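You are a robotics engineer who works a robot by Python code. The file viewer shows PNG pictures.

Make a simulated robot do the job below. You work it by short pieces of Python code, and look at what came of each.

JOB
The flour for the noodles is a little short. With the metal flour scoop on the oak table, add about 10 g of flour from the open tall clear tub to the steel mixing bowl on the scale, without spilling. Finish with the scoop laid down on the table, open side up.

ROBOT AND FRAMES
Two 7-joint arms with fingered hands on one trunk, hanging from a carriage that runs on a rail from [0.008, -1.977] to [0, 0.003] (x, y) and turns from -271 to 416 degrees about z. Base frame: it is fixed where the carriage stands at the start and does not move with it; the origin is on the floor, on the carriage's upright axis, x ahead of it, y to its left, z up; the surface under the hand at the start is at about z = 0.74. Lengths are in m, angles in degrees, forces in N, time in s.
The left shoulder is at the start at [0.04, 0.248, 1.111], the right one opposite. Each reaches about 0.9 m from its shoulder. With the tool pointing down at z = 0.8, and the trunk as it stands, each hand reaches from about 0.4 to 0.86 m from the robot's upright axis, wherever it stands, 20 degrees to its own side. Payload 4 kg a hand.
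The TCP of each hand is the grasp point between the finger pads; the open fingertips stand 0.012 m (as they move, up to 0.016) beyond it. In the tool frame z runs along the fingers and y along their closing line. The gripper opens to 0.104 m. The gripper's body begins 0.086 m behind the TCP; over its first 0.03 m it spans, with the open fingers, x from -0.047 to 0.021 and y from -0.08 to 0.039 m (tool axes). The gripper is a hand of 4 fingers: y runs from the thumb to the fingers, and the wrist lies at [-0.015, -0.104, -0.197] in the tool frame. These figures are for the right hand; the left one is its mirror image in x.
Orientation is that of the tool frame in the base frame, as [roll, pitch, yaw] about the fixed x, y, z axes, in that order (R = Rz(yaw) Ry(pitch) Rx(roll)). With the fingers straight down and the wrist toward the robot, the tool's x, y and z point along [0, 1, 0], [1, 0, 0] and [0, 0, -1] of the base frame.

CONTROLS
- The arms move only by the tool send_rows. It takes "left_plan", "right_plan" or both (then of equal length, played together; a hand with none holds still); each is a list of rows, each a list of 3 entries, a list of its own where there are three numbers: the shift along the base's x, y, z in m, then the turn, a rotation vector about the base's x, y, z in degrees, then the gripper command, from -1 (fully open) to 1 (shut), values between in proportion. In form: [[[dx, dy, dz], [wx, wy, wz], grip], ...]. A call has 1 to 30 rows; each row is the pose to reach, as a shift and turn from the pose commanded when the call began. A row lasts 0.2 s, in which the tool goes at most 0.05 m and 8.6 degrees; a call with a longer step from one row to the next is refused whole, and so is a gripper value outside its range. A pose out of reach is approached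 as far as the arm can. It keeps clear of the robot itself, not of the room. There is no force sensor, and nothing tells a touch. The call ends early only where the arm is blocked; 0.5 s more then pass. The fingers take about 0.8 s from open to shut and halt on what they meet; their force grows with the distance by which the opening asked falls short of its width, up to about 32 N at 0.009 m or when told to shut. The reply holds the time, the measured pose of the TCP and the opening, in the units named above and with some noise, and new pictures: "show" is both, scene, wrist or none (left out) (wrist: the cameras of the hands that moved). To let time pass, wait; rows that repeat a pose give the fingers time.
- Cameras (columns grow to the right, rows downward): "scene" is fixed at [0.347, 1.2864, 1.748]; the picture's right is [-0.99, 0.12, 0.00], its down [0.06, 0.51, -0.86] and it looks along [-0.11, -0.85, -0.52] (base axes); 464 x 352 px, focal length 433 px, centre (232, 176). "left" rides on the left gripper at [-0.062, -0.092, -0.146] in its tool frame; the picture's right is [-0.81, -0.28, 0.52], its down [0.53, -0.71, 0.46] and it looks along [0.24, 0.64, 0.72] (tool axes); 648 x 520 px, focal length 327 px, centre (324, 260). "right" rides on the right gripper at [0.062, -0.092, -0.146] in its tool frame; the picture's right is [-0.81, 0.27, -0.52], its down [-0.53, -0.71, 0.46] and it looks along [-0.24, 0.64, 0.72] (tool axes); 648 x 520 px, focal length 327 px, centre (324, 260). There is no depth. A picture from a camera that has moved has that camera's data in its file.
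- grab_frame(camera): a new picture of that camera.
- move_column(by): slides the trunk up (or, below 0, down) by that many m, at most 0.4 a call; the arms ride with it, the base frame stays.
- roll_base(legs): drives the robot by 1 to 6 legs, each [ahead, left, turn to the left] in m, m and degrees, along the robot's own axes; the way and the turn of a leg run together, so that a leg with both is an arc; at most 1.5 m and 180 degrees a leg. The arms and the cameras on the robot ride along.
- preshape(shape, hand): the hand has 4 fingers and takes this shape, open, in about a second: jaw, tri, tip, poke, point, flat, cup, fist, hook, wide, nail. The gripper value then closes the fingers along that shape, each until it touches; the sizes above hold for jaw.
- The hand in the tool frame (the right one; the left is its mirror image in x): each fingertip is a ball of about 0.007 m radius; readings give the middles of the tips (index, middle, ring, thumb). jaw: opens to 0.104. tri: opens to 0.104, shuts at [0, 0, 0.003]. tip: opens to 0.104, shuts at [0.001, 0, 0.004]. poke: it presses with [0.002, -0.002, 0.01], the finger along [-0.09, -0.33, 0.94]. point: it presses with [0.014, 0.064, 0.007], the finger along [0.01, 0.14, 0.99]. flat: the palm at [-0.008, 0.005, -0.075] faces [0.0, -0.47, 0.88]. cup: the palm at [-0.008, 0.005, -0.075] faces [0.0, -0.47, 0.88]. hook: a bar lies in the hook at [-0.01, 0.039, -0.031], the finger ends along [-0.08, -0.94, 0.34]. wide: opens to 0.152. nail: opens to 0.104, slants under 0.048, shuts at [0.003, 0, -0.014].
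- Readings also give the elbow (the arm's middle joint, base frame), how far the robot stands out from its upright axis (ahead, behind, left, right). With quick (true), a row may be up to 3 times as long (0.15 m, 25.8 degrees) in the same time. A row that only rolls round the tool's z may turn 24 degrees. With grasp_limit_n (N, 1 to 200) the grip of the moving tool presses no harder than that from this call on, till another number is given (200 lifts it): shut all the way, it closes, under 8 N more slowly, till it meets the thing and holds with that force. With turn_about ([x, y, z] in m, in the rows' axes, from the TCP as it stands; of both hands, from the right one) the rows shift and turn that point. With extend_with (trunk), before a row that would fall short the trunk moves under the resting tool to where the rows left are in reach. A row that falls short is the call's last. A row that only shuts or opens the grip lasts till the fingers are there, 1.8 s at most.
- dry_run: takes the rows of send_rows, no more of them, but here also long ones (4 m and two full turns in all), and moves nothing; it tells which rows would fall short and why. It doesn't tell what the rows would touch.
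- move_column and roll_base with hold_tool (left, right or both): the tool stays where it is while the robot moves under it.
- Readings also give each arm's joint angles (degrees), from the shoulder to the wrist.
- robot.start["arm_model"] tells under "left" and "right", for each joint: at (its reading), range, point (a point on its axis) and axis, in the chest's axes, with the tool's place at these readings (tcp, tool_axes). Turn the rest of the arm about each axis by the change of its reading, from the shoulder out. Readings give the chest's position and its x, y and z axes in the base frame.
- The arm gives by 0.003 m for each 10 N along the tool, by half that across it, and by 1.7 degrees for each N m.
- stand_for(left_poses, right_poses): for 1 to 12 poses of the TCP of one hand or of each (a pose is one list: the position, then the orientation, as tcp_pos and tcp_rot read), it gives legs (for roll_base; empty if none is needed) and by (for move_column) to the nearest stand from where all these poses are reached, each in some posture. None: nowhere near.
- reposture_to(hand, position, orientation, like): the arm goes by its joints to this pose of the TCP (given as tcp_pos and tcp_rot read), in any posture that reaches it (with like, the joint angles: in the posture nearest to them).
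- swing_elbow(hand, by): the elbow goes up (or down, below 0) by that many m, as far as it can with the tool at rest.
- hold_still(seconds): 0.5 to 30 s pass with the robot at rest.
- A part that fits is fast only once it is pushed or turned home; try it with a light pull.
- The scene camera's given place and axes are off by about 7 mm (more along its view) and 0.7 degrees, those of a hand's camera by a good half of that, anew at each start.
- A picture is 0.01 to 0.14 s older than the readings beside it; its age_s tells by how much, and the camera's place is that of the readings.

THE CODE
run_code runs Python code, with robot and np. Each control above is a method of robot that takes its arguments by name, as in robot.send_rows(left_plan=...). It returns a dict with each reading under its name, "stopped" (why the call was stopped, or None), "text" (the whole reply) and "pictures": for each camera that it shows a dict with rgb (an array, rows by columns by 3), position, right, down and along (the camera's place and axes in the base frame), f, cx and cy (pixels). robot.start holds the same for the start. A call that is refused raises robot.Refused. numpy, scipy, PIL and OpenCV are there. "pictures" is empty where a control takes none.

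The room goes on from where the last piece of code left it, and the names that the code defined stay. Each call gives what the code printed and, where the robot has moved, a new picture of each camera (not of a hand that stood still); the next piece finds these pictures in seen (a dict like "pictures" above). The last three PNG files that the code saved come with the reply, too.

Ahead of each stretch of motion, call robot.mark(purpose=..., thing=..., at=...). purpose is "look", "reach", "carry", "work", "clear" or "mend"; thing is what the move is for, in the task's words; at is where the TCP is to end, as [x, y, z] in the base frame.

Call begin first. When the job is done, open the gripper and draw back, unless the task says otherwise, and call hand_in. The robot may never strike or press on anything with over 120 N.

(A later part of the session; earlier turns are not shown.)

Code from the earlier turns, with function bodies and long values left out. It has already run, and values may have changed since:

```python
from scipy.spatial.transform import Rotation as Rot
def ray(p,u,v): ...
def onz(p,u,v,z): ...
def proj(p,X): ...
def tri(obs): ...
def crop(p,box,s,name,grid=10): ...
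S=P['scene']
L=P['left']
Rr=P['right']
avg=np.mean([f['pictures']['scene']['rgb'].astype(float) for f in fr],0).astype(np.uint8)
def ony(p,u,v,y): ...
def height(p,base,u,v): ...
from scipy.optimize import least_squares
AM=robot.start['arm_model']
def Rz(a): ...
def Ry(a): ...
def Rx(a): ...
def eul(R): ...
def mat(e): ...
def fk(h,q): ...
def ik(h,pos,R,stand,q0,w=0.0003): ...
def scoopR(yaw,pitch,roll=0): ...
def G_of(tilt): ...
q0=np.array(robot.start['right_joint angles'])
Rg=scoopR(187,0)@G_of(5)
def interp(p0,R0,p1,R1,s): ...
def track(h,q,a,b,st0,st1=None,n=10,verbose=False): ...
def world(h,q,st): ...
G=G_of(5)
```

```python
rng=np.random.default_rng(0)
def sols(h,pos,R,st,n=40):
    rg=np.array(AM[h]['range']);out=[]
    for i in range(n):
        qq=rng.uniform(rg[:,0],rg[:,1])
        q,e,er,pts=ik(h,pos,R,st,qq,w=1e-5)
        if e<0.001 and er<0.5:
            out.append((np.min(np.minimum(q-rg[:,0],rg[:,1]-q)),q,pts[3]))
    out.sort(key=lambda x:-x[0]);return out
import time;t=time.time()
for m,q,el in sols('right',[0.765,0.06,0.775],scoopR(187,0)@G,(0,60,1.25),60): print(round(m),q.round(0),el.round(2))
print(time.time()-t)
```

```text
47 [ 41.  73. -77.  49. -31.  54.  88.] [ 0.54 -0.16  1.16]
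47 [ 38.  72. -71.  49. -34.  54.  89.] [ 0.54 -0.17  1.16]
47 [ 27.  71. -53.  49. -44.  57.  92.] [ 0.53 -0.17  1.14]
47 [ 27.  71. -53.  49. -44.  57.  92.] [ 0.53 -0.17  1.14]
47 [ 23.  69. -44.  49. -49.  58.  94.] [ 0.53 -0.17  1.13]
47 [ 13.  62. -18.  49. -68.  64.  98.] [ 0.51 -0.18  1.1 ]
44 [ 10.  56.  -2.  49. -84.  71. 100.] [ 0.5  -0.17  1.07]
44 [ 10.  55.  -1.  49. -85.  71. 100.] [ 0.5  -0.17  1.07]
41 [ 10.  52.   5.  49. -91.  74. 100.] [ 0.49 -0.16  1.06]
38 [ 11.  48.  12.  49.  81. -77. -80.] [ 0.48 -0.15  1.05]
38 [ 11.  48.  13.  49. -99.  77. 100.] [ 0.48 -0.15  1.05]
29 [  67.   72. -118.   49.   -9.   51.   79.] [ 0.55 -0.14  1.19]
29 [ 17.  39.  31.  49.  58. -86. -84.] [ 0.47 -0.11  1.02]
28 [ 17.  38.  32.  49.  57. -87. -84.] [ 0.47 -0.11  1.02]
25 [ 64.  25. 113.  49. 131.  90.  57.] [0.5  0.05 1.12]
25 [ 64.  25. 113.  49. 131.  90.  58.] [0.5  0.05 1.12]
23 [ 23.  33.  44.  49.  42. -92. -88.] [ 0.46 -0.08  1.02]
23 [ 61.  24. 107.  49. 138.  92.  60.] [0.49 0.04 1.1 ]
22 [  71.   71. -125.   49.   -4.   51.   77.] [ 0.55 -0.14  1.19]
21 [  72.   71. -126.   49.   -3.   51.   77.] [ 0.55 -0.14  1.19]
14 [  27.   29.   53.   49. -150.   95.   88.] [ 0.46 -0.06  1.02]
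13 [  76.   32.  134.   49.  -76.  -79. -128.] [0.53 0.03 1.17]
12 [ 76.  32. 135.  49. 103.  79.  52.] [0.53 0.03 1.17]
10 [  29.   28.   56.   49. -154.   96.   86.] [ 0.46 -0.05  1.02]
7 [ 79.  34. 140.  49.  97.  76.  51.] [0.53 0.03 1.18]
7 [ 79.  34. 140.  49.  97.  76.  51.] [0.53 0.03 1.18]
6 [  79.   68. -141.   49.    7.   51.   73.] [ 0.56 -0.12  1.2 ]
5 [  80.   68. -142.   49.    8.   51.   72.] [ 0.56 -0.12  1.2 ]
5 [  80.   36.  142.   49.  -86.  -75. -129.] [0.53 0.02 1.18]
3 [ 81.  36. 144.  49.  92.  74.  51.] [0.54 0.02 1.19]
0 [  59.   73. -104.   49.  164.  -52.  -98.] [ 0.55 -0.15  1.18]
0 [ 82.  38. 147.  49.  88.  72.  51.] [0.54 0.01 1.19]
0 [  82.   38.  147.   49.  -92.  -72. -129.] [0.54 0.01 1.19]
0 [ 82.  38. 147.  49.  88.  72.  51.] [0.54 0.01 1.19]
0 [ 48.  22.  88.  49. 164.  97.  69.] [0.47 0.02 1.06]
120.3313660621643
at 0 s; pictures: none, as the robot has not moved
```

```python
AMn={h:dict(ax=np.array(m['axis'])/np.linalg.norm(m['axis'],axis=1)[:,None],pt=np.array(m['point']),at=np.array(m['at']),rg=np.array(m['range']),tcp=np.array(m['tcp']),T=np.array(m['tool_axes']).T) for h,m in AM.items()}
import cv2
def rv(v): return cv2.Rodrigues(np.asarray(v,float))[0]
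def lg(R): return cv2.Rodrigues(np.asarray(R,float))[0].ravel()
def fk2(h,q):
    m=AMn[h];R=np.eye(3);t=np.zeros(3);pts=np.zeros((7,3));ax=np.zeros((7,3));d=np.radians(q-m['at'])
    for i in range(7):
        p=m['pt'][i];pts[i]=R@p+t;ax[i]=R@m['ax'][i]
        Ri=rv(m['ax'][i]*d[i]);t=R@(p-Ri@p)+t;R=R@Ri
    return R@m['tcp']+t,R@m['T'],pts,ax
def ik(h,pos,R,st,q0,w=None,it=40,mid=0.02):
    B=Rz(st[1]);c=np.array([0,st[0],st[2]]);p=B.T@(np.array(pos)-c);Rt=B.T@R
    rg=AMn[h]['rg'];q=np.array(q0,float)
    for k in range(it):
        a,b,pts,ax=fk2(h,q)
        e=np.r_[(p-a),0.3*lg(Rt@b.T)]
        J=np.r_[np.cross(ax,a-pts).T,0.3*ax.T]
        Jp=J.T@np.linalg.inv(J@J.T+1e-4*np.eye(6))
        x=(q-rg.mean(1))/(rg[:,1]-rg[:,0])*2
        dq=Jp@e+((np.eye(7)-Jp@J)@(-mid*x**3) if k<it-10 else 0)
        s=np.abs(dq).max()
        if s>0.2:dq*=0.2/s
        q=np.clip(q+np.degrees(dq),rg[:,0],rg[:,1])
    a,b,pts,ax=fk2(h,q)
    return q,np.linalg.norm(p-a),np.degrees(np.linalg.norm(lg(Rt@b.T))),pts@B.T+c
t=time.time()
qA=np.array([40,73,-77,49,-31,54,88.])
sA=(0,60,1.25)
A=([0.765,0.06,0.775],scoopR(187,0)@G);A1=([0.74,0.06,0.9],scoopR(187,0)@G)
q=track('right',qA,A,A1,sA,n=3)
for sB,yaw in [((-0.4,95,1.25),200),((-0.45,100,1.25),221),((-0.35,90,1.25),221),((-0.45,100,1.25),176)]:
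    print(sB,yaw)
    # arm pose in the robot frame first
    tip=np.array([-0.165,0.075,0.95]);f=Rz(yaw)@[1,0,0]
    def sp(tip,pitch): 
        R=scoopR(yaw,pitch);return (tip-R@[0.16,0,-0.02],R@G)
    B0=sp(tip+[0,0,0.12],10)
    Bl=Rz(sA[1]-sB[1]);B0a=(Bl@(B0[0]-[0,sB[0],0])+[0,sA[0],0],Bl@B0[1])
    q1=track('right',q,A1,B0a,sA)
    q1=track('right',q1,B0,sp(tip,60),sB)
    q1=track('right',q1,sp(tip,60),sp(tip+f*0.04,35),sB)
print(time.time()-t)
```

```text
right [ 42.  91. -69.  75. -40.  53. 104.] worst 0.0 elbow [ 0.53 -0.23  1.24] wrist [ 0.78 -0.04  1.1 ] d 0.573
(-0.4, 95, 1.25) 200
right [  40.   -8.  -26.  113. -164.  114.  172.] worst 0.1055 elbow [0.3  0.14 1.02] wrist [0.26 0.33 1.31] d 0.427
right [  67.   -9.  -76.   90. -164.  115.  172.] worst 0.1425 elbow [ 0.14 -0.05  1.13] wrist [-0.21 -0.07  1.22] d 0.524
right [  48.   -4.  -56.  103. -164.  113.  172.] worst 0.1541 elbow [ 0.17 -0.09  1.05] wrist [-0.12 -0.04  1.24] d 0.467
(-0.45, 100, 1.25) 221
right [  50.   -4.  -17.   91. -164.  102.  172.] worst 0.0126 elbow [0.34 0.16 1.07] wrist [0.36 0.41 1.32] d 0.517
right [  66.    5.  -71.   97. -164.  105.  172.] worst 0.0976 elbow [ 0.18 -0.07  1.13] wrist [-0.16 -0.07  1.23] d 0.495
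right [  49.    3.  -48.   99. -164.   98.  172.] worst 0.0971 elbow [ 0.19 -0.11  1.05] wrist [-0.1  -0.01  1.24] d 0.487
(-0.35, 90, 1.25) 221
right [  43.  -13.  -27.  103. -164.  108.  172.] worst 0.0243 elbow [0.28 0.16 1.04] wrist [0.24 0.38 1.32] d 0.47
right [  65.   -7.  -77.  103. -164.  113.  172.] worst 0.1071 elbow [ 0.18 -0.02  1.12] wrist [-0.15 -0.07  1.23] d 0.47
right [  46.   -5.  -58.  107. -164.  104.  172.] worst 0.108 elbow [ 0.19 -0.07  1.04] wrist [-0.09 -0.01  1.24] d 0.451
(-0.45, 100, 1.25) 176
right [  36.   -4.  -31.  124. -164.  115.  172.] worst 0.2204 elbow [0.31 0.11 1.01] wrist [0.23 0.28 1.31] d 0.374
right [  71.  -15.  -75.   67. -164.  115.  172.] worst 0.2308 elbow [ 0.08 -0.1   1.16] wrist [-0.27 -0.05  1.21] d 0.596
right [  50.   -4.  -55.   97. -164.  115.  172.] worst 0.2217 elbow [ 0.14 -0.12  1.06] wrist [-0.16 -0.07  1.24] d 0.494
4.110828399658203
at 0 s; pictures: none, as the robot has not moved
```

```python
qA=np.array([27,71,-53,49,136,-57,-88.])
q,e,er,pts=ik('right',*A,sA,qA);print(q.round(0),e,er,pts[3])
q=track('right',q,A,A1,sA,n=3)
for sB,yaw in [((-0.4,95,1.3),200),((-0.45,100,1.3),221),((-0.35,90,1.3),221),((-0.45,110,1.3),221),((-0.5,110,1.3),221),((-0.45,120,1.3),221),((-0.45,110,1.4),221),((-0.45,110,1.4),176),((-0.45,110,1.3),266),((-0.45,100,1.25),266)]:
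    print(sB,yaw)
    tip=np.array([-0.165,0.075,0.95]);f=Rz(yaw)@[1,0,0]
    def sp(tip,pitch): 
        R=scoopR(yaw,pitch);return (tip-R@[0.16,0,-0.02],R@G)
    B0=sp(tip+[0,0,0.12],10)
    Bl=Rz(sA[1]-sB[1]);B0a=(Bl@(B0[0]-[0,sB[0],sB[2]])+[0,sA[0],sA[2]],Bl@B0[1])
    q1=track('right',q,A1,B0a,sA)
    q1=track('right',q1,B0,sp(tip,60),sB)
    q1=track('right',q1,sp(tip,60),sp(tip+f*0.04,35),sB)
```

```text
[ 23.  69. -46.  49. 132. -58. -86.] 2.3551386880256624e-16 0.0 [ 0.5279 -0.174   1.1348]
right [  9.  92. -37.  75. 142. -52. -77.] worst 0.0 elbow [ 0.53 -0.23  1.25] wrist [ 0.78 -0.04  1.1 ] d 0.573
(-0.4, 95, 1.3) 200
right [ 64.  25. -60. 111.  38. -97.  50.] worst 0.0 elbow [0.47 0.1  1.13] wrist [0.26 0.34 1.27] d 0.434
right [  93.  -11. -104.   84.   43. -113.   54.] worst 0.0 elbow [ 0.13 -0.03  1.31] wrist [-0.21 -0.05  1.22] d 0.545
right [ 90.   5. -99.  97.  46. -98.  67.] worst 0.0 elbow [ 0.21 -0.01  1.29] wrist [-0.14 -0.03  1.24] d 0.496
(-0.45, 100, 1.3) 221
right [ 67.  26. -57.  92.  50. -79.  21.] worst 0.0 elbow [0.48 0.1  1.15] wrist [0.36 0.41 1.27] d 0.513
right [  80.    6.  -92.   93.   18. -101.   31.] worst 0.0 elbow [ 0.19 -0.05  1.24] wrist [-0.16 -0.06  1.22] d 0.51
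right [ 72.  17. -80.  96.  28. -87.  34.] worst 0.0 elbow [ 0.25 -0.06  1.21] wrist [-0.1  -0.01  1.24] d 0.498
(-0.35, 90, 1.3) 221
right [ 66.  19. -62. 104.  48. -84.  29.] worst 0.0 elbow [0.45 0.13 1.14] wrist [0.24 0.38 1.27] d 0.467
right [  88.   -8. -100.   99.   29. -105.   43.] worst 0.0 elbow [0.18 0.01 1.29] wrist [-0.16 -0.06  1.22] d 0.487
right [ 81.   6. -92. 104.  34. -90.  47.] worst 0.0 elbow [0.25 0.01 1.25] wrist [-0.1  -0.01  1.24] d 0.466
(-0.45, 110, 1.3) 221
right [ 60.  40. -50. 103.  50. -82.  25.] worst 0.0 elbow [0.52 0.02 1.14] wrist [0.43 0.34 1.27] d 0.469
right [  78.   19.  -90.  102.   17. -107.   33.] worst 0.0 elbow [ 0.18 -0.01  1.24] wrist [-0.16 -0.06  1.22] d 0.473
right [ 71.  30. -79. 106.  29. -91.  39.] worst 0.0 elbow [ 0.25 -0.02  1.21] wrist [-0.1  -0.01  1.24] d 0.457
(-0.5, 110, 1.3) 221
right [ 64.  37. -51.  92.  51. -78.  19.] worst 0.0 elbow [0.52 0.04 1.15] wrist [0.47 0.37 1.27] d 0.515
right [  76.   19.  -85.   95.   14. -101.   27.] worst 0.0 elbow [ 0.19 -0.06  1.22] wrist [-0.16 -0.06  1.22] d 0.502
right [ 68.  28. -72.  97.  26. -87.  31.] worst 0.0 elbow [ 0.24 -0.07  1.19] wrist [-0.1  -0.01  1.24] d 0.494
(-0.45, 120, 1.3) 221
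right [ 51.  55. -40. 113.  52. -83.  30.] worst 0.0 elbow [ 0.54 -0.07  1.14] wrist [0.48 0.26 1.27] d 0.426
right [  74.   31.  -85.  111.   15. -113.   34.] worst 0.0 elbow [0.18 0.02 1.22] wrist [-0.16 -0.06  1.22] d 0.433
right [ 68.  44. -76. 115.  29. -95.  43.] worst 0.0 elbow [0.25 0.02 1.21] wrist [-0.1  -0.01  1.24] d 0.415
(-0.45, 110, 1.4) 221
right [ 49.  39. -50. 101.  41. -73.  25.] worst 0.0 elbow [0.5  0.   1.09] wrist [0.43 0.34 1.17] d 0.476
right [  55.   17.  -79.   96.   -6. -102.   26.] worst 0.0 elbow [ 0.19 -0.06  1.22] wrist [-0.16 -0.06  1.22] d 0.499
right [ 41.  22. -58. 100.   3. -87.  25.] worst 0.0 elbow [ 0.24 -0.09  1.18] wrist [-0.1  -0.01  1.24] d 0.482
(-0.45, 110, 1.4) 176
right [  39.   34.  -51.  122.   16. -112.   72.] worst 0.0 elbow [ 0.47 -0.    1.04] wrist [0.3  0.28 1.17] d 0.384
right [  88.   -6. -118.   67.   63. -115.   76.] worst 0.0081 elbow [ 0.05 -0.05  1.38] wrist [-0.26 -0.02  1.22] d 0.597
right [  82.   14. -106.   89.   50. -106.   92.] worst 0.0 elbow [ 0.16 -0.01  1.35] wrist [-0.18 -0.03  1.24] d 0.524
(-0.45, 110, 1.3) 266
right [ 72.  20. -52.  63.  76. -75. -36.] worst 0.0 elbow [0.46 0.13 1.17] wrist [0.48 0.47 1.27] d 0.61
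right [ 59.  34. -69. 113.  15. -65.  -7.] worst 0.0 elbow [ 0.28 -0.04  1.16] wrist [-0.07 -0.02  1.22] d 0.426
right [ 60.  32. -62. 100.  45. -62. -15.] worst 0.0 elbow [ 0.27 -0.03  1.17] wrist [-0.06  0.06  1.24] d 0.484
(-0.45, 100, 1.25) 266
right [ 84.   1. -55.  40.  80. -76. -45.] worst 0.0 elbow [0.38 0.2  1.23] wrist [0.39 0.54 1.32] d 0.657
right [ 71.  22. -74. 105.  25. -63.  -9.] worst 0.0 elbow [ 0.28 -0.06  1.16] wrist [-0.07 -0.02  1.22] d 0.461
right [ 71.  19. -68.  90.  53. -62. -19.] worst 0.0 elbow [ 0.26 -0.06  1.16] wrist [-0.06  0.06  1.24] d 0.523
at 0 s; pictures: none, as the robot has not moved
```

```python
for hd in (55,60,65):
  sA=(0,hd,1.25)
  pre=([0.765,0.05,0.88],scoopR(187,0)@G)
  for seed in ([27,71,-53,49,136,-57,-88.],[11,48,12,49,81,-77,-80.]):
    q1,e,er,pts=ik('right',*pre,sA,np.array(seed),mid=0);print(hd,q1.round(0),e,pts[3])
    p0=world('right',q0,sA)[0]
    if hd==60:
      for s in np.linspace(0,1,9):
        qq=q0+(q1-q0)*s;p,R=world('right',qq,sA);pts=fk2('right',qq)[2]@Rz(hd).T+[0,0,1.25]
        d=np.array(pre[0])-p0;d/=np.linalg.norm(d);o=p-p0;print('   ',p.round(2),'dev',round(np.linalg.norm(o-d*(o@d)),2),'elb',pts[3].round(2),'wr',pts[5].round(2))
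```

```text
55 [ 38.  77. -53.  62. 126. -62. -74.] 2.2887833992611187e-16 [ 0.5234 -0.2257  1.1829]
55 [ 16.  52.  10.  62.  81. -85. -68.] 3.3766115072321297e-16 [ 0.4865 -0.1912  1.0714]
60 [ 26.  86. -51.  66. 139. -57. -79.] 1.1102230246251565e-16 [ 0.5329 -0.2173  1.216 ]
    [0.44 0.38 1.31] dev 0.0 elb [0.54 0.03 1.3 ] wr [0.4  0.28 1.5 ]
    [0.38 0.39 1.27] dev 0.07 elb [0.55 0.   1.26] wr [0.48 0.3  1.44]
    [0.37 0.41 1.32] dev 0.04 elb [ 0.55 -0.03  1.23] wr [0.56 0.29 1.37]
    [0.49 0.44 1.37] dev 0.08 elb [ 0.56 -0.06  1.21] wr [0.62 0.27 1.3 ]
    [0.68 0.43 1.32] dev 0.23 elb [ 0.56 -0.1   1.19] wr [0.68 0.23 1.23]
    [0.85 0.36 1.18] dev 0.3 elb [ 0.55 -0.13  1.18] wr [0.73 0.17 1.17]
    [0.9  0.24 1.01] dev 0.24 elb [ 0.55 -0.17  1.19] wr [0.76 0.1  1.12]
    [0.85 0.12 0.89] dev 0.11 elb [ 0.54 -0.2   1.2 ] wr [0.79 0.03 1.09]
    [0.77 0.05 0.88] dev 0.0 elb [ 0.53 -0.22  1.22] wr [ 0.81 -0.05  1.08]
60 [  2.  55.  21.  66.  85. -84. -68.] 7.216449660063518e-16 [ 0.4886 -0.1961  1.0753]
    [0.44 0.38 1.31] dev 0.0 elb [0.54 0.03 1.3 ] wr [0.4  0.28 1.5 ]
    [0.37 0.42 1.32] dev 0.05 elb [0.54 0.02 1.25] wr [0.47 0.29 1.47]
    [0.38 0.43 1.41] dev 0.02 elb [0.54 0.01 1.21] wr [0.54 0.29 1.42]
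    [0.52 0.43 1.48] dev 0.17 elb [ 0.54 -0.02  1.17] wr [0.61 0.27 1.36]
    [0.73 0.39 1.44] dev 0.31 elb [ 0.54 -0.05  1.13] wr [0.68 0.23 1.29]
    [0.9  0.32 1.28] dev 0.36 elb [ 0.53 -0.08  1.1 ] wr [0.73 0.18 1.23]
    [0.95 0.22 1.07] dev 0.29 elb [ 0.51 -0.12  1.09] wr [0.77 0.12 1.16]
    [0.88 0.12 0.92] dev 0.14 elb [ 0.5  -0.16  1.08] wr [0.79 0.04 1.11]
    [0.77 0.05 0.88] dev 0.0 elb [ 0.49 -0.2   1.08] wr [ 0.81 -0.05  1.08]
65 [ 14.  95. -53.  68. 158. -52. -90.] 3.188872858294072e-16 [ 0.5439 -0.191   1.2593]
65 [-13.  56.  33.  68.  89. -83. -68.] 2.0770370905276122e-16 [ 0.4889 -0.1966  1.0801]
at 0 s; pictures: none, as the robot has not moved
```

```python
robot.mark(purpose="reach",thing="metal flour scoop",at=[0.765,0.06,0.775])
r=robot.move_column(by=0.15);print(r['stopped'],r['chest position'])
r=robot.roll_base(legs=[[0,0,62]]);print(r['text'])
```

```text
None [-0.0002, 0.0012, 1.2603]
time: 5.7
left_tcp_pos: [0.0418, 0.6354, 1.2727]
left_tcp_rot: [-180.0, 0.1, 151.8]
left_gripper_width: 0.1036
left_shape: jaw
left_fingertips: [[-0.0063, 0.0582, 0.0036], [0.0107, 0.0583, 0.0035], [0.0282, 0.0592, -0.0002], [0.0003, -0.0588, 0.0024]]
left_joint angles: [74.7, 40.6, -34.1, 99.6, 54.1, -108.3, 33.9]
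left_elbow: [-0.2564, 0.4684, 1.2178]
right_tcp_pos: [0.4294, 0.3951, 1.3174]
right_tcp_rot: [179.9, 0.0, 151.7]
right_gripper_width: 0.1036
right_shape: jaw
right_fingertips: [[0.0062, 0.0587, 0.0022], [-0.0112, 0.0591, 0.0041], [-0.0281, 0.059, 0.0003], [0.0004, -0.0591, 0.0023]]
right_joint angles: [98.5, 43.1, -60.0, 100.1, -108.8, 102.5, -130.4]
right_elbow: [0.5359, 0.0438, 1.3109]
trunk travel left (down, up): [-0.462, 0.301]
robot x, y, heading: [-0.0011, 0.0, 61.9]
stands out: [0.656, 0.094, 0.529, 0.532]
chest position: [-0.0001, 0.0012, 1.2603]
chest axes: [[0.4717, 0.8817, 0.0], [-0.8817, 0.4717, -0.0001], [-0.0001, 0.0, 1.0]]
at 6 s; pictures: scene, right, left
```

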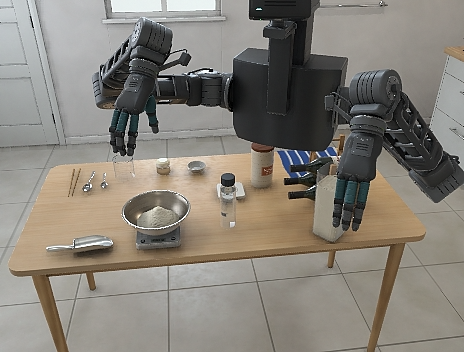

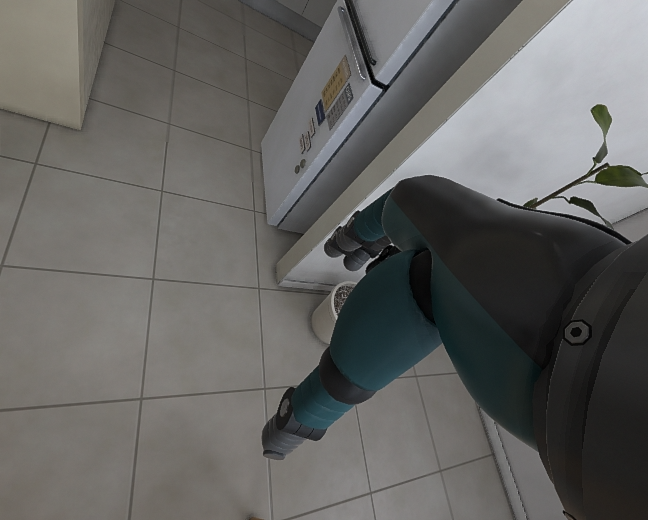

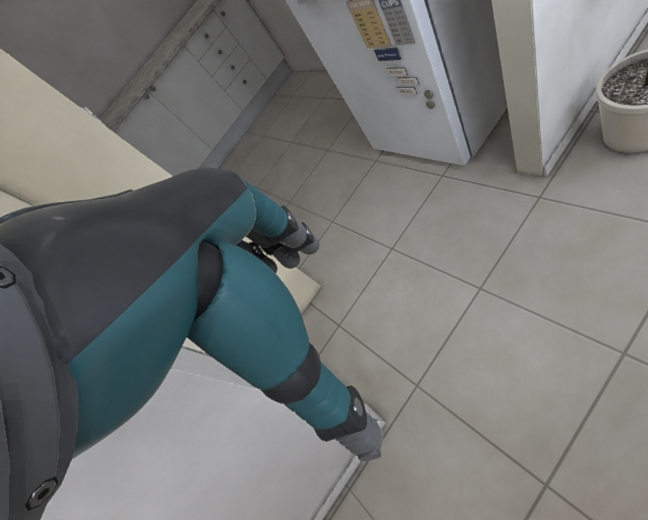

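```python
def grab(cam,n=6):
    fs=[robot.grab_frame(camera=cam)['pictures'][cam] for i in range(n)]
    p=dict(fs[-1]);p['rgb']=np.mean([f['rgb'].astype(float) for f in fs],0).round().astype(np.uint8)
    for k in ('position','right','down','along'): p[k]=np.mean([f[k] for f in fs],0)
    return p
S2=grab('scene',10)
crop(S2,(30,130,380,270),4,'a.png',20)
cur=r
sA=(0,61.9,1.26)
pre=(np.array([0.775,0.045,0.88]),scoopR(187,0)@G)
q1,e,er,pts=ik('right',*pre,sA,np.array([27,71,-53,49,136,-57,-88.]),mid=0);print(q1.round(0),e,pts[3])
p0=np.array(cur['right_tcp_pos']);R0=mat(cur['right_tcp_rot'])
def rows_from(p0,R0,poses,grip):
    g=grip if hasattr(grip,'__len__') else [grip]*len(poses)
    return [[(np.array(p)-p0).round(5).tolist(),np.degrees(Rot.from_matrix(R@R0.T).as_rotvec()).round(3).tolist(),float(gg)] for (p,R),gg in zip(poses,g)]
print(robot.dry_run(right_plan=rows_from(p0,R0,[pre],-1))['text'])
```

```text
[ 22.  87. -51.  62. 144. -57. -84.] 2.3551386880256624e-16 [ 0.5384 -0.2035  1.2278]
right hand would fall short: row 1 (row 1: joint 7 at its end (1 is at the shoulder); short by 0.342 m and 19.0 degrees; another posture of the arm reaches the last pose; with extend_with the robot looks for a place from which the rows are in reach)
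right fingertips at the last pose, as now bent (base frame): [[0.761, 0.102, 0.878], [0.778, 0.105, 0.875], [0.795, 0.107, 0.878], [0.782, -0.013, 0.878]]
at 6 s; pictures: scene, a.png
```

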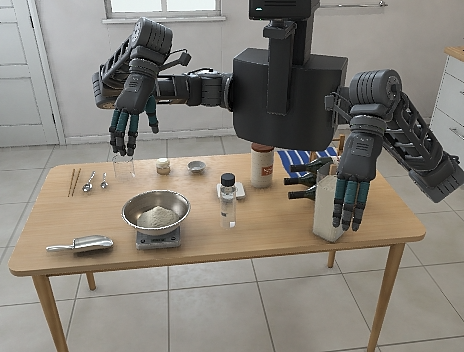

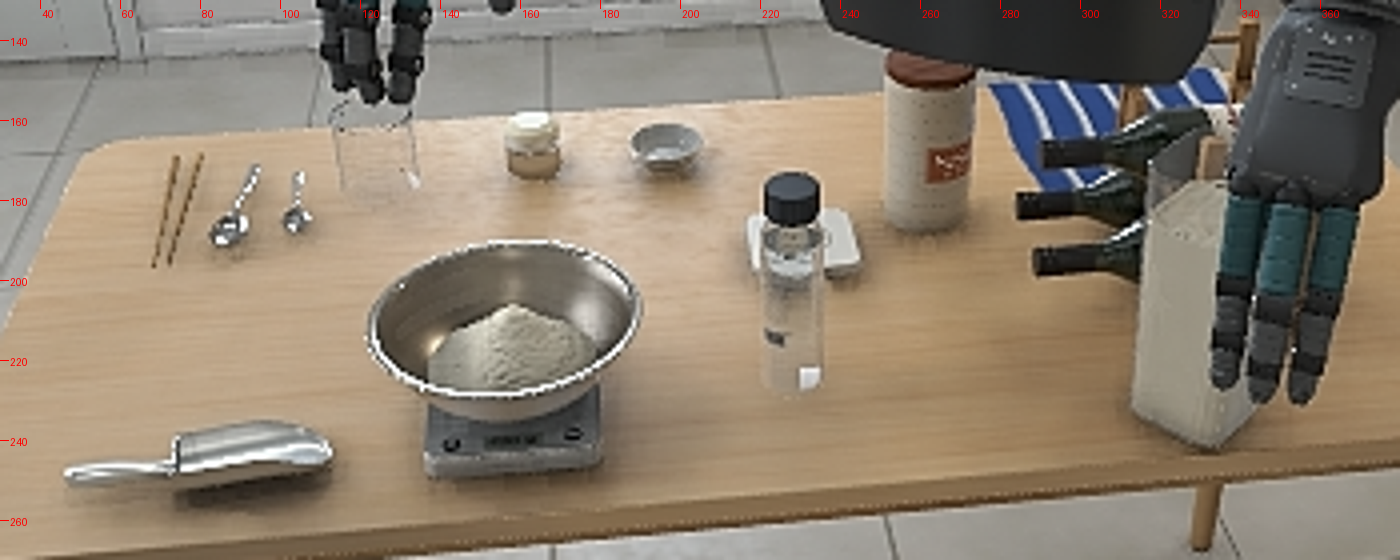

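```python
pre=(np.array([0.775,0.05,0.89]),scoopR(187,0)@G)
q1,e,er,pts=ik('right',*pre,sA,np.array([22,75,-35,60,125,-62,-80.]),mid=0);print(q1.round(0),e,pts[3])
try:
    r=robot.reposture_to(hand='right',position=pre[0].tolist(),orientation=eul(pre[1]).tolist(),like=q1.round(1).tolist());print(r['text']);cur=r
except robot.Refused as ex: print('refused',ex)
```

```text
[  8.  86. -34.  63. 141. -58. -81.] 5.978733960281817e-16 [ 0.537  -0.2067  1.2265]
time: 12.5
left_tcp_pos: [0.0416, 0.6354, 1.2727]
left_tcp_rot: [-180.0, 0.1, 151.8]
left_gripper_width: 0.1036
left_shape: jaw
left_fingertips: [[-0.0063, 0.0582, 0.0036], [0.0107, 0.0583, 0.0035], [0.0282, 0.0592, -0.0002], [0.0003, -0.0588, 0.0024]]
left_joint angles: [75.0, 40.8, -34.5, 99.5, 54.4, -108.2, 34.0]
left_elbow: [-0.2545, 0.4702, 1.2164]
right_tcp_pos: [0.7755, 0.0499, 0.8903]
right_tcp_rot: [179.8, -4.9, -173.0]
right_gripper_width: 0.1036
right_shape: jaw
right_fingertips: [[0.0062, 0.0587, 0.0022], [-0.0112, 0.0591, 0.0041], [-0.0281, 0.059, 0.0003], [0.0004, -0.0591, 0.0023]]
right_joint angles: [13.3, 87.0, -39.9, 63.4, 141.8, -57.8, -81.8]
right_elbow: [0.5389, -0.2047, 1.2288]
trunk travel left (down, up): [-0.462, 0.301]
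robot x, y, heading: [-0.001, 0.0, 61.9]
stands out: [0.656, 0.094, 0.53, 0.809]
chest position: [0.0001, -0.0011, 1.259]
chest axes: [[0.4715, 0.8819, 0.0], [-0.8819, 0.4715, 0.0], [0.0, 0.0, 1.0]]
at 12 s; pictures: scene, right
```

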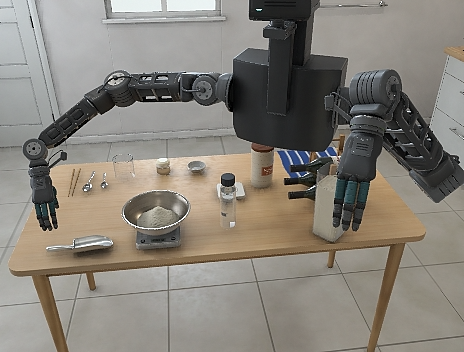

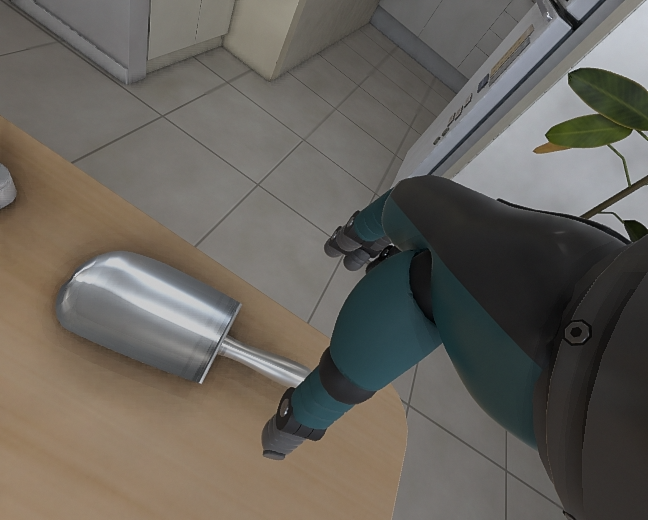

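```python
R1=grab('right');S3=grab('scene')
print({k:R1[k] for k in ('position','right','down','along')})
crop(R1,(40,235,340,415),5,'a.png',20)
crop(R1,(240,190,400,480),4,'b.png',20)
crop(S3,(15,130,125,265),9,'c.png',10)
```

```text
{'position': array([ 0.7363, -0.0479,  1.0407]), 'right': array([0.8113, 0.3766, 0.4471]), 'down': array([ 0.5759, -0.6463, -0.5006]), 'along': array([ 0.1004,  0.6637, -0.7413])}
at 12 s; pictures: a.png, b.png, c.png
```

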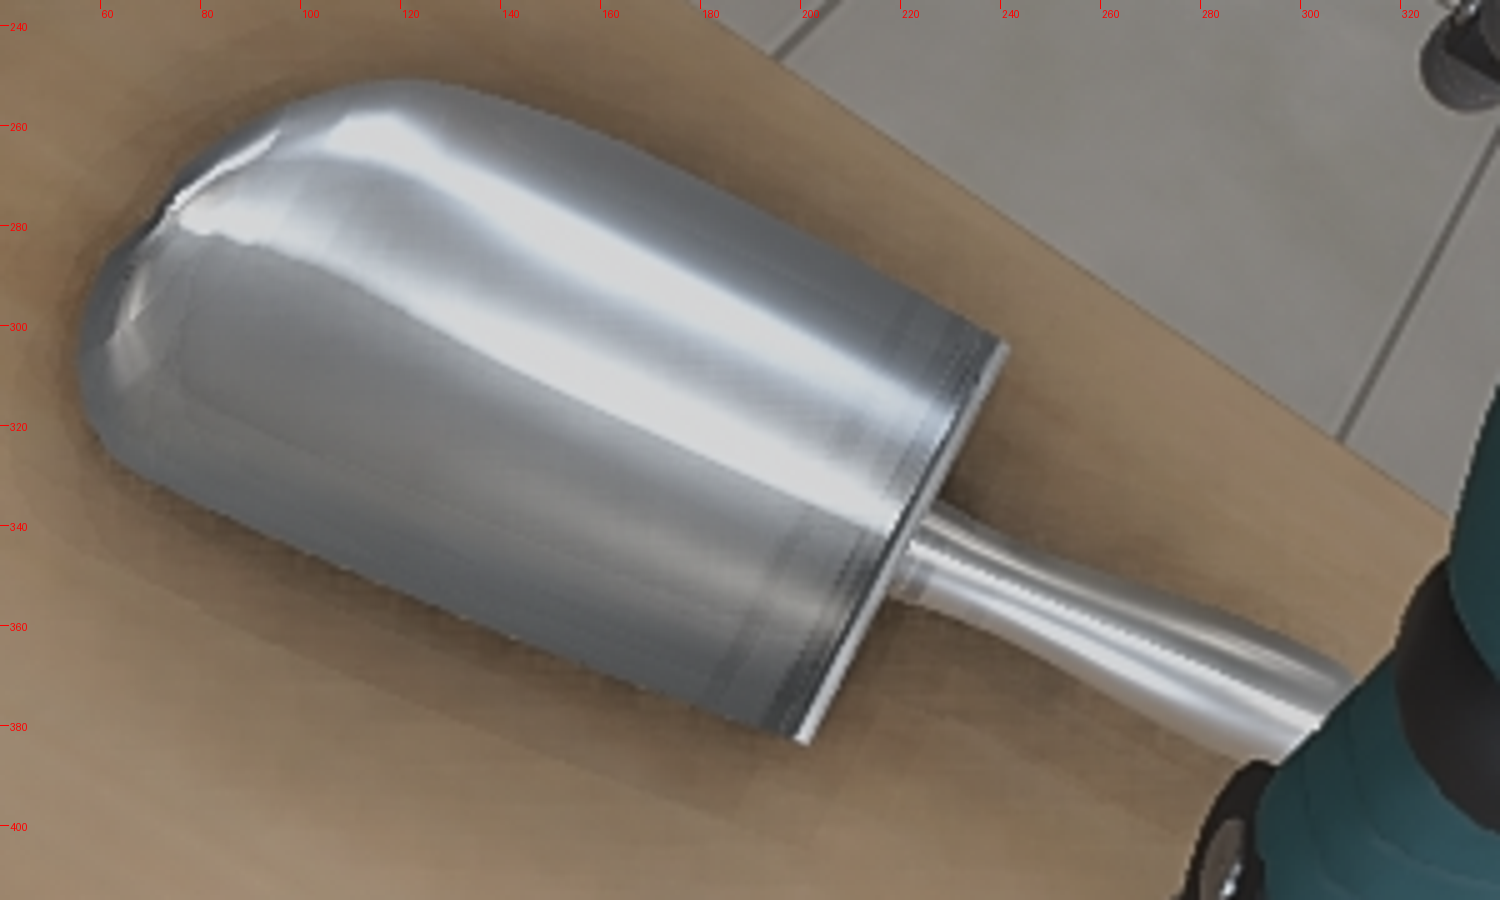

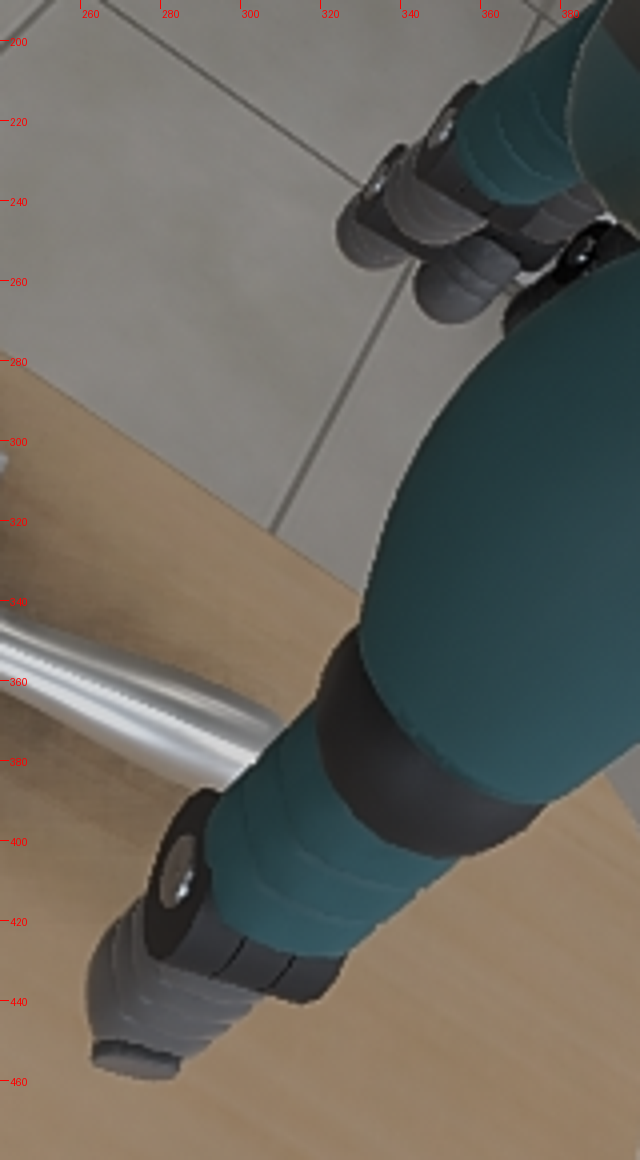

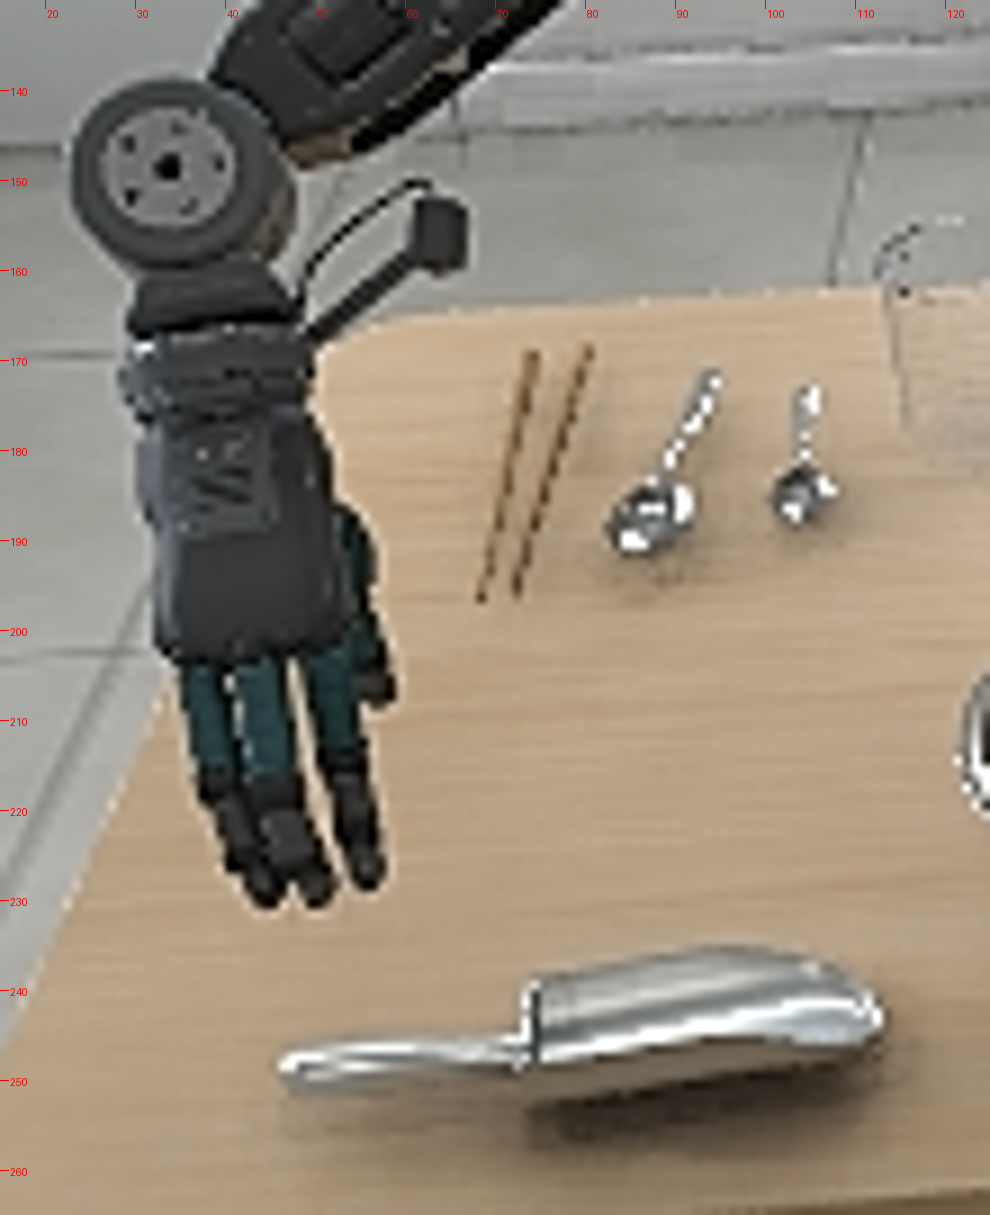

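```python
def corr(p,c):
    A=np.array([p['right'],p['down'],p['along']]).T
    U,_,Vt=np.linalg.svd(A);A=U@Vt
    A2=A@rv(c[3:]);q=dict(p);q['position']=p['position']+A@c[:3]
    q['right'],q['down'],q['along']=A2.T;return q
def tips(r,h): return np.array(r[h+'_fingertips'])@mat(r[h+'_tcp_rot']).T+r[h+'_tcp_pos']
tR=tips(cur,'right');tL=tips(cur,'left')
print(proj(R1,tR),proj(S3,tR),proj(S3,tL),proj(L,tips(robot.start,'left')),proj(S,tips(robot.start,'left')),proj(S,tips(robot.start,'right')),proj(S3,R1['position']))
crop(L,(240,190,400,480),4,'a.png',20)
crop(S3,(320,170,380,240),12,'b.png',10)
crop(avg,(55,80,145,205),9,'c.png',10)
```

```text
[[341.2112 245.72  ]
 [360.068  260.5034]
 [382.5509 271.1983]
 [286.5086 436.6596]] [[ 59.6425 224.5362]
 [ 54.2488 226.2396]
 [ 48.4711 226.4398]
 [ 60.9064 204.7708]] [[339.5939 221.7786]
 [349.0868 223.8364]
 [359.2477 224.6395]
 [352.278  189.3369]] [[310.0914 248.7949]
 [290.0295 262.1402]
 [266.6145 272.3157]
 [362.6351 439.2924]] [[ 78.5991 186.6468]
 [ 77.4268 190.0307]
 [ 75.6262 192.4819]
 [122.4931 184.837 ]] [[105.8667 107.6811]
 [106.4291 106.3395]
 [106.872  103.5722]
 [139.9653 105.5608]] [[ 68.1656 159.8597]]
at 12 s; pictures: a.png, b.png, c.png
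```

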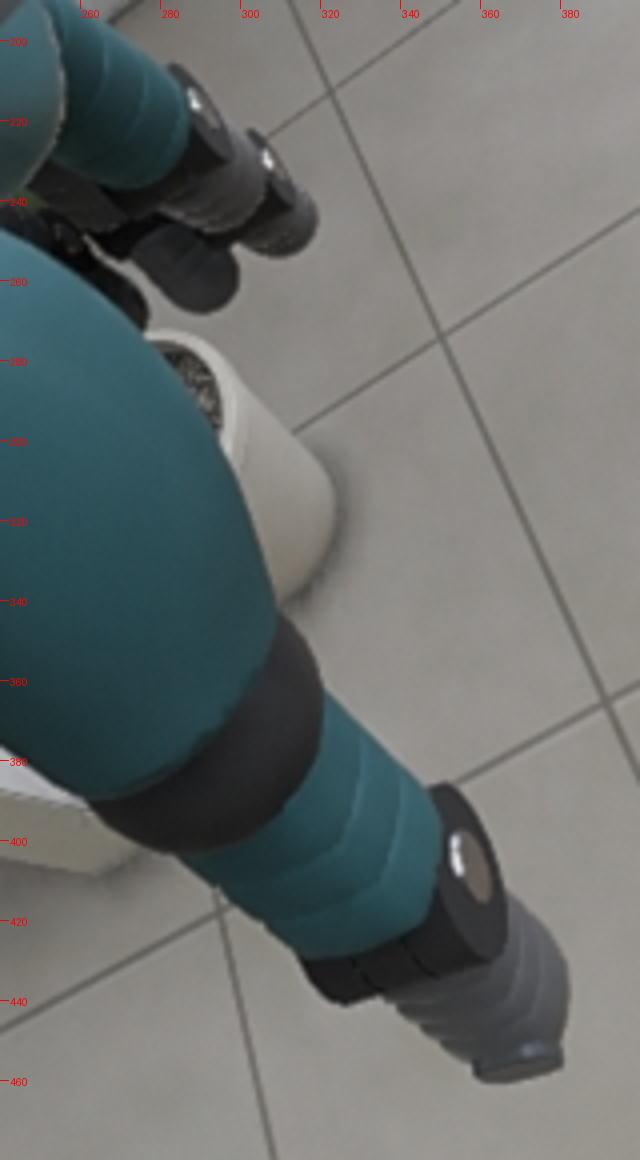

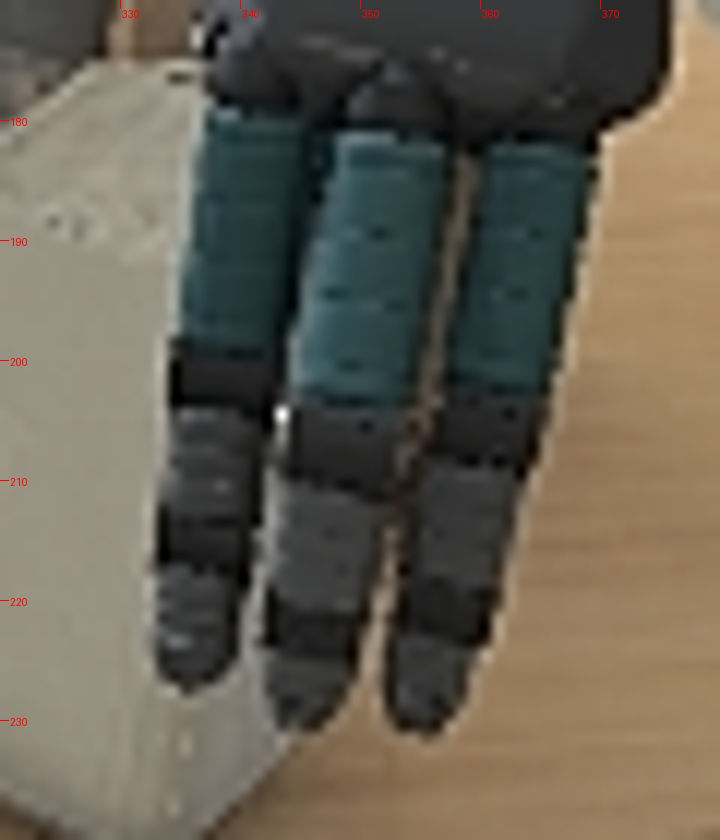

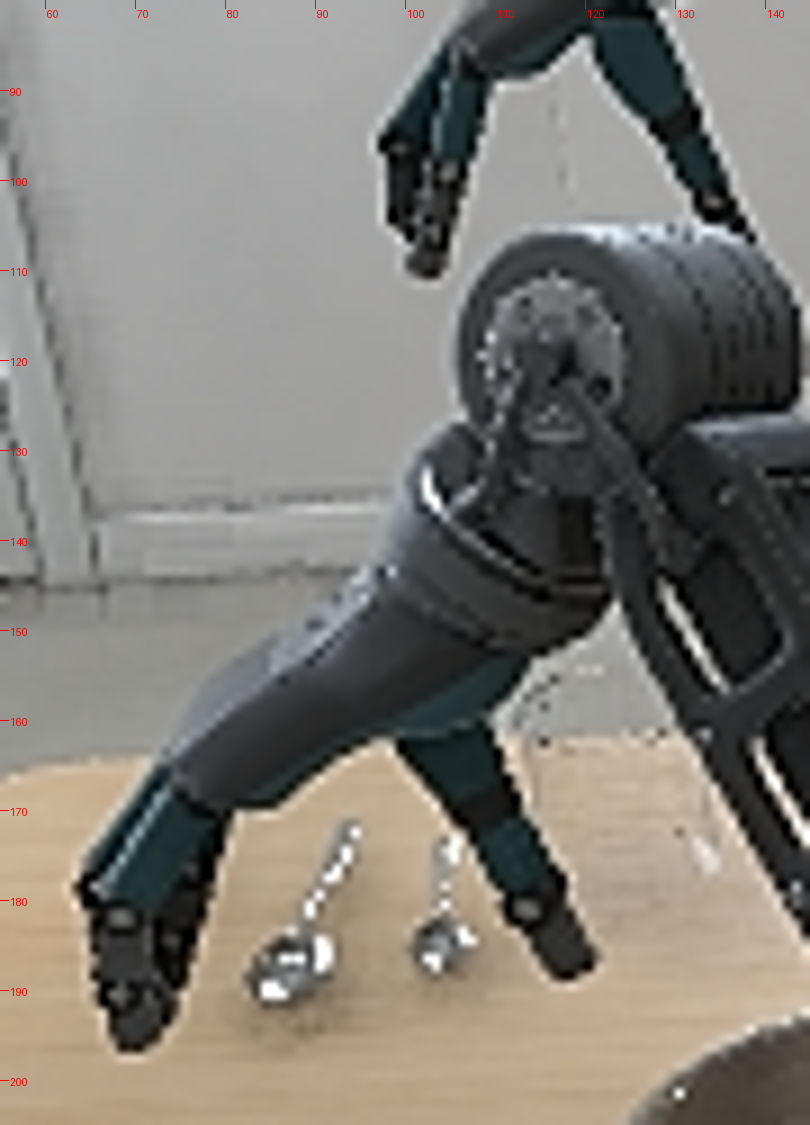

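```python
tR0=tips(robot.start,'right');tL0=tips(robot.start,'left')
known=[('right',R1,tR[0],(333.3,248.0),1.2),('right',R1,tR[1],(352.8,261.3),1.2),
('left',L,tL0[0],(310,244.5),1.2),('left',L,tL0[1],(290.3,258.3),1.2),
('scene',S3,tR[0],(55.8,226.6),.6),('scene',S3,tR[1],(50.2,228.5),.6),('scene',S3,tR[2],(44.8,228.6),.6),('scene',S3,tR[3],(56.8,206.4),.8),
('scene',S3,tL[0],(336,224),.8),('scene',S3,tL[1],(345.4,227),.8),('scene',S3,tL[2],(355.5,227.8),.8),
('scene',S,tL0[3],(118,186),.8),('scene',S,tR0[0],(102.2,108.6),.8)]
feat={'c+':[('left',L,(511.5,250.5)),('right',Rr,(77,216.5)),('right',R1,(241,303.5)),('scene',S3,(73.7,247.7))],
'c-':[('left',L,(552,224.5)),('right',Rr,(123.5,239.5)),('right',R1,(200.5,383.3)),('scene',S3,(74.5,238.9))],
'tip':[('left',L,(615,311)),('right',Rr,(44,302)),('right',R1,(73,277)),('scene',S3,(112.5,242.8))],
'hend':[('left',L,(491.5,212)),('right',Rr,(124.5,197.5)),('scene',S3,(48.3,248.8))],
'stick1':[('right',Rr,(292.5,301)),('scene',S3,(68.3,196.8))]}
fsig={'tip':2.0,'hend':1.0,'stick1':1.5}
CI={'right':0,'left':1,'scene':2}
def bundle():
    names=list(feat);X0=[tri([(p,*uv) for c,p,uv in feat[n]])[0] for n in names]
    def f(x):
        C=x[:18].reshape(3,6);X=x[18:].reshape(-1,3);res=[]
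        for c,p,Xk,uv,s in known: res+=list((proj(corr(p,C[CI[c]]),Xk)[0]-uv)/s)
        for n,Xn in zip(names,X):
            for c,p,uv in feat[n]: res+=list((proj(corr(p,C[CI[c]]),Xn)[0]-uv)/fsig.get(n,0.7))
        res+=list(C[:2,:3].ravel()/0.003)+list(C[:2,3:].ravel()/0.006)+list(C[2,:3]/0.007)+list(C[2,3:]/0.01)
        return np.array(res)
    r=least_squares(f,np.r_[np.zeros(18),np.ravel(X0)],x_scale=0.001)
    return {c:r.x[:18].reshape(3,6)[i] for c,i in CI.items()},dict(zip(names,r.x[18:].reshape(-1,3))),r
CAL,X,res=bundle();print(CAL,X,res.fun.round(1),sep='\n')
R1c=corr(R1,CAL['right']);Sc=corr(S3,CAL['scene']);Lc=corr(L,CAL['left']);Rc=corr(Rr,CAL['right'])
# handle axis from the planes of its centre line
def plane(p,a,b):
    o,d1=ray(p,*a);_,d2=ray(p,*b);n=np.cross(d1,d2);n/=np.linalg.norm(n);return n,n@o
pl=[plane(R1c,(228,347),(302,379)),plane(Lc,(491.5,212),(526,240)),plane(Rc,(124.5,197.5),(104,227)),plane(Sc,(48.3,248.8),(72,247))]
for x in (0.745,0.775,0.81):
    A_=np.array([n[1:] for n,d in pl]);b_=np.array([d-n[0]*x for n,d in pl]);yz=np.linalg.lstsq(A_,b_,rcond=None)[0];print(x,yz,A_@yz-b_)
```

```text
{'right': array([ 0.0042, -0.0011, -0.0029, -0.0007,  0.0023, -0.    ]), 'left': array([ 0.0008,  0.0021,  0.0028, -0.0027, -0.0054,  0.0021]), 'scene': array([ 0.0049, -0.0048,  0.0045, -0.    ,  0.0036,  0.0015])}
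{'c+': array([0.7311, 0.0906, 0.782 ]), 'c-': array([0.7422, 0.0226, 0.7686]), 'tip': array([0.6076, 0.0435, 0.7496]), 'hend': array([0.8155, 0.0703, 0.7685]), 'stick1': array([ 0.8266, -0.2951,  0.7416])}
[ 0.7 -0.6  0.   0.5  0.4  0.1 -0.1 -0.   0.  -0.2  0.3 -0.4 -0.4 -0.2  0.5  0.2 -0.1  0.6  0.  -0.6  0.1 -0.5  0.7  1.   0.1  0.5  0.3  0.1  0.1
 -0.  -0.1 -0.2 -1.   0.2 -0.1  0.  -0.5  0.4  0.   0.1 -0.8 -0.6 -0.9 -0.1  0.4  0.1 -0.5 -0.2  0.3  0.3 -0.2  0.1  0.4 -0.4  1.   0.3 -0.   0.
 -0.1 -0.   1.4 -0.4 -1.   0.3  0.7  0.9 -0.1  0.4 -0.  -0.5 -0.9  0.3  0.7 -0.7  0.6 -0.   0.4  0.1]
0.745 [0.0601 0.761 ] [ 0.0005 -0.0005  0.0009  0.0002]
0.775 [0.0643 0.7647] [ 0.0002 -0.0004  0.0004  0.0002]
0.81 [0.0693 0.7689] [-0.0003 -0.0003 -0.0001  0.0002]
at 12 s; pictures: none, as the robot has not moved
```

```python
cmd={'right':(pre[0].copy(),pre[1].copy()),'left':(np.array(cur['left_tcp_pos']),mat(cur['left_tcp_rot']))}
def ease(n,a=0.3):
    t=np.arange(1,n+1)/n
    v=lambda x: np.clip(np.minimum(x/a,(1-x)/a),0,1)
    xs=np.linspace(0,1,1001);c=np.cumsum(v(xs));c/=c[-1]
    return np.interp(t,xs,c)
def line(a,b,n,e=True):
    return [interp(*a,*b,s) for s in (ease(n) if e else np.arange(1,n+1)/n)]
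def go(right=None,left=None,gr=1,gl=-1,dry=False,**kw):
    global cur
    a={}
    if right is not None: a['right_plan']=rows_from(*cmd['right'],right,gr)
    if left is not None: a['left_plan']=rows_from(*cmd['left'],left,gl)
    if dry: print(robot.dry_run(**a)['text']);return
    r=robot.send_rows(**a,**kw);cur=r
    for h,pl in (('right',right),('left',left)):
        if pl is None: continue
        if r['stopped'] is None: cmd[h]=(np.array(pl[-1][0]),pl[-1][1])
        else: cmd[h]=(np.array(r[h+'_tcp_pos']),mat(r[h+'_tcp_rot']))
        print(h,r[h+'_tcp_pos'],r[h+'_tcp_rot'],'err',(np.array(r[h+'_tcp_pos'])-pl[-1][0]).round(4),np.degrees(lg(mat(r[h+'_tcp_rot'])@pl[-1][1].T)).round(1),'w',r[h+'_gripper_width'],r[h+'_joint angles'])
    print('t',r['time'],'stopped',r['stopped'],'chest',r['chest position'])
    return r
gp=(np.array([0.772,0.064,0.765]),scoopR(188.3,0)@G_of(4))
path=[]
for s in ease(8):
    p,R=interp(*cmd['right'],*gp,s);p2,R2=interp(*cmd['right'],*gp,min(1,s*1.6));p[:2]=p2[:2];path.append((p,R2))
gs=np.linspace(-0.8,-0.1,5).tolist()+[-0.1]*3
go(right=path,gr=gs,dry=True)
```

```text
every row is in reach
right fingertips at the last pose, as now bent (base frame): [[0.757, 0.12, 0.762], [0.774, 0.124, 0.76], [0.791, 0.126, 0.763], [0.78, 0.006, 0.763]]
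at 12 s; pictures: scene
```

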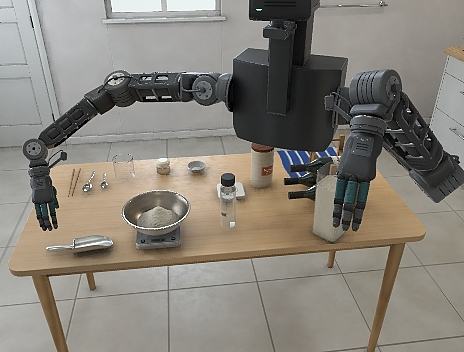

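```python
robot.mark(purpose="reach",thing="metal flour scoop",at=gp[0].tolist())
r=go(right=path,gr=gs);print(r['right_fingertips'])
R2=grab('right');R2c=corr(R2,CAL['right'])
from PIL import ImageDraw
def show(p,name,pts=(),lines=(),box=None,s=2,grid=20,gain=1):
    H,W=p['rgb'].shape[:2];box=box or (0,0,W,H)
    im=crop(np.clip(p['rgb']*float(gain),0,255).astype(np.uint8),box,s,name,grid);d=ImageDraw.Draw(im)
    T=lambda X:(proj(p,X)-box[:2])*s
    for X_ in pts:
        u,v=T(X_)[0];d.ellipse([u-3,v-3,u+3,v+3],outline='red')
    for l in lines: d.line([tuple(x) for x in T(np.array(l))],fill='yellow')
    im.save(name)
show(R2c,'a.png',pts=[X['c+'],X['c-'],X['tip'],X['hend'],cur['right_tcp_pos'],*tips(cur,'right')],lines=[[[0.745,0.0601,0.761],[0.81,0.0693,0.7689]]])
```

```text
right [0.7717, 0.0637, 0.7655] [-179.9, -4.1, -171.9] err [-0.0003 -0.0003  0.0005] [-0.1  0.1 -0.2] w 0.0573 [18.0, 64.1, -32.6, 42.1, 123.6, -61.2, -89.5]
t 14.5 stopped None chest [0.0005, -0.0007, 1.2622]
[[0.0057, 0.0359, 0.0042], [-0.0105, 0.0354, 0.0049], [-0.0272, 0.0378, -0.0003], [0.0005, -0.0365, 0.0028]]
at 15 s; pictures: scene, right, a.png
```

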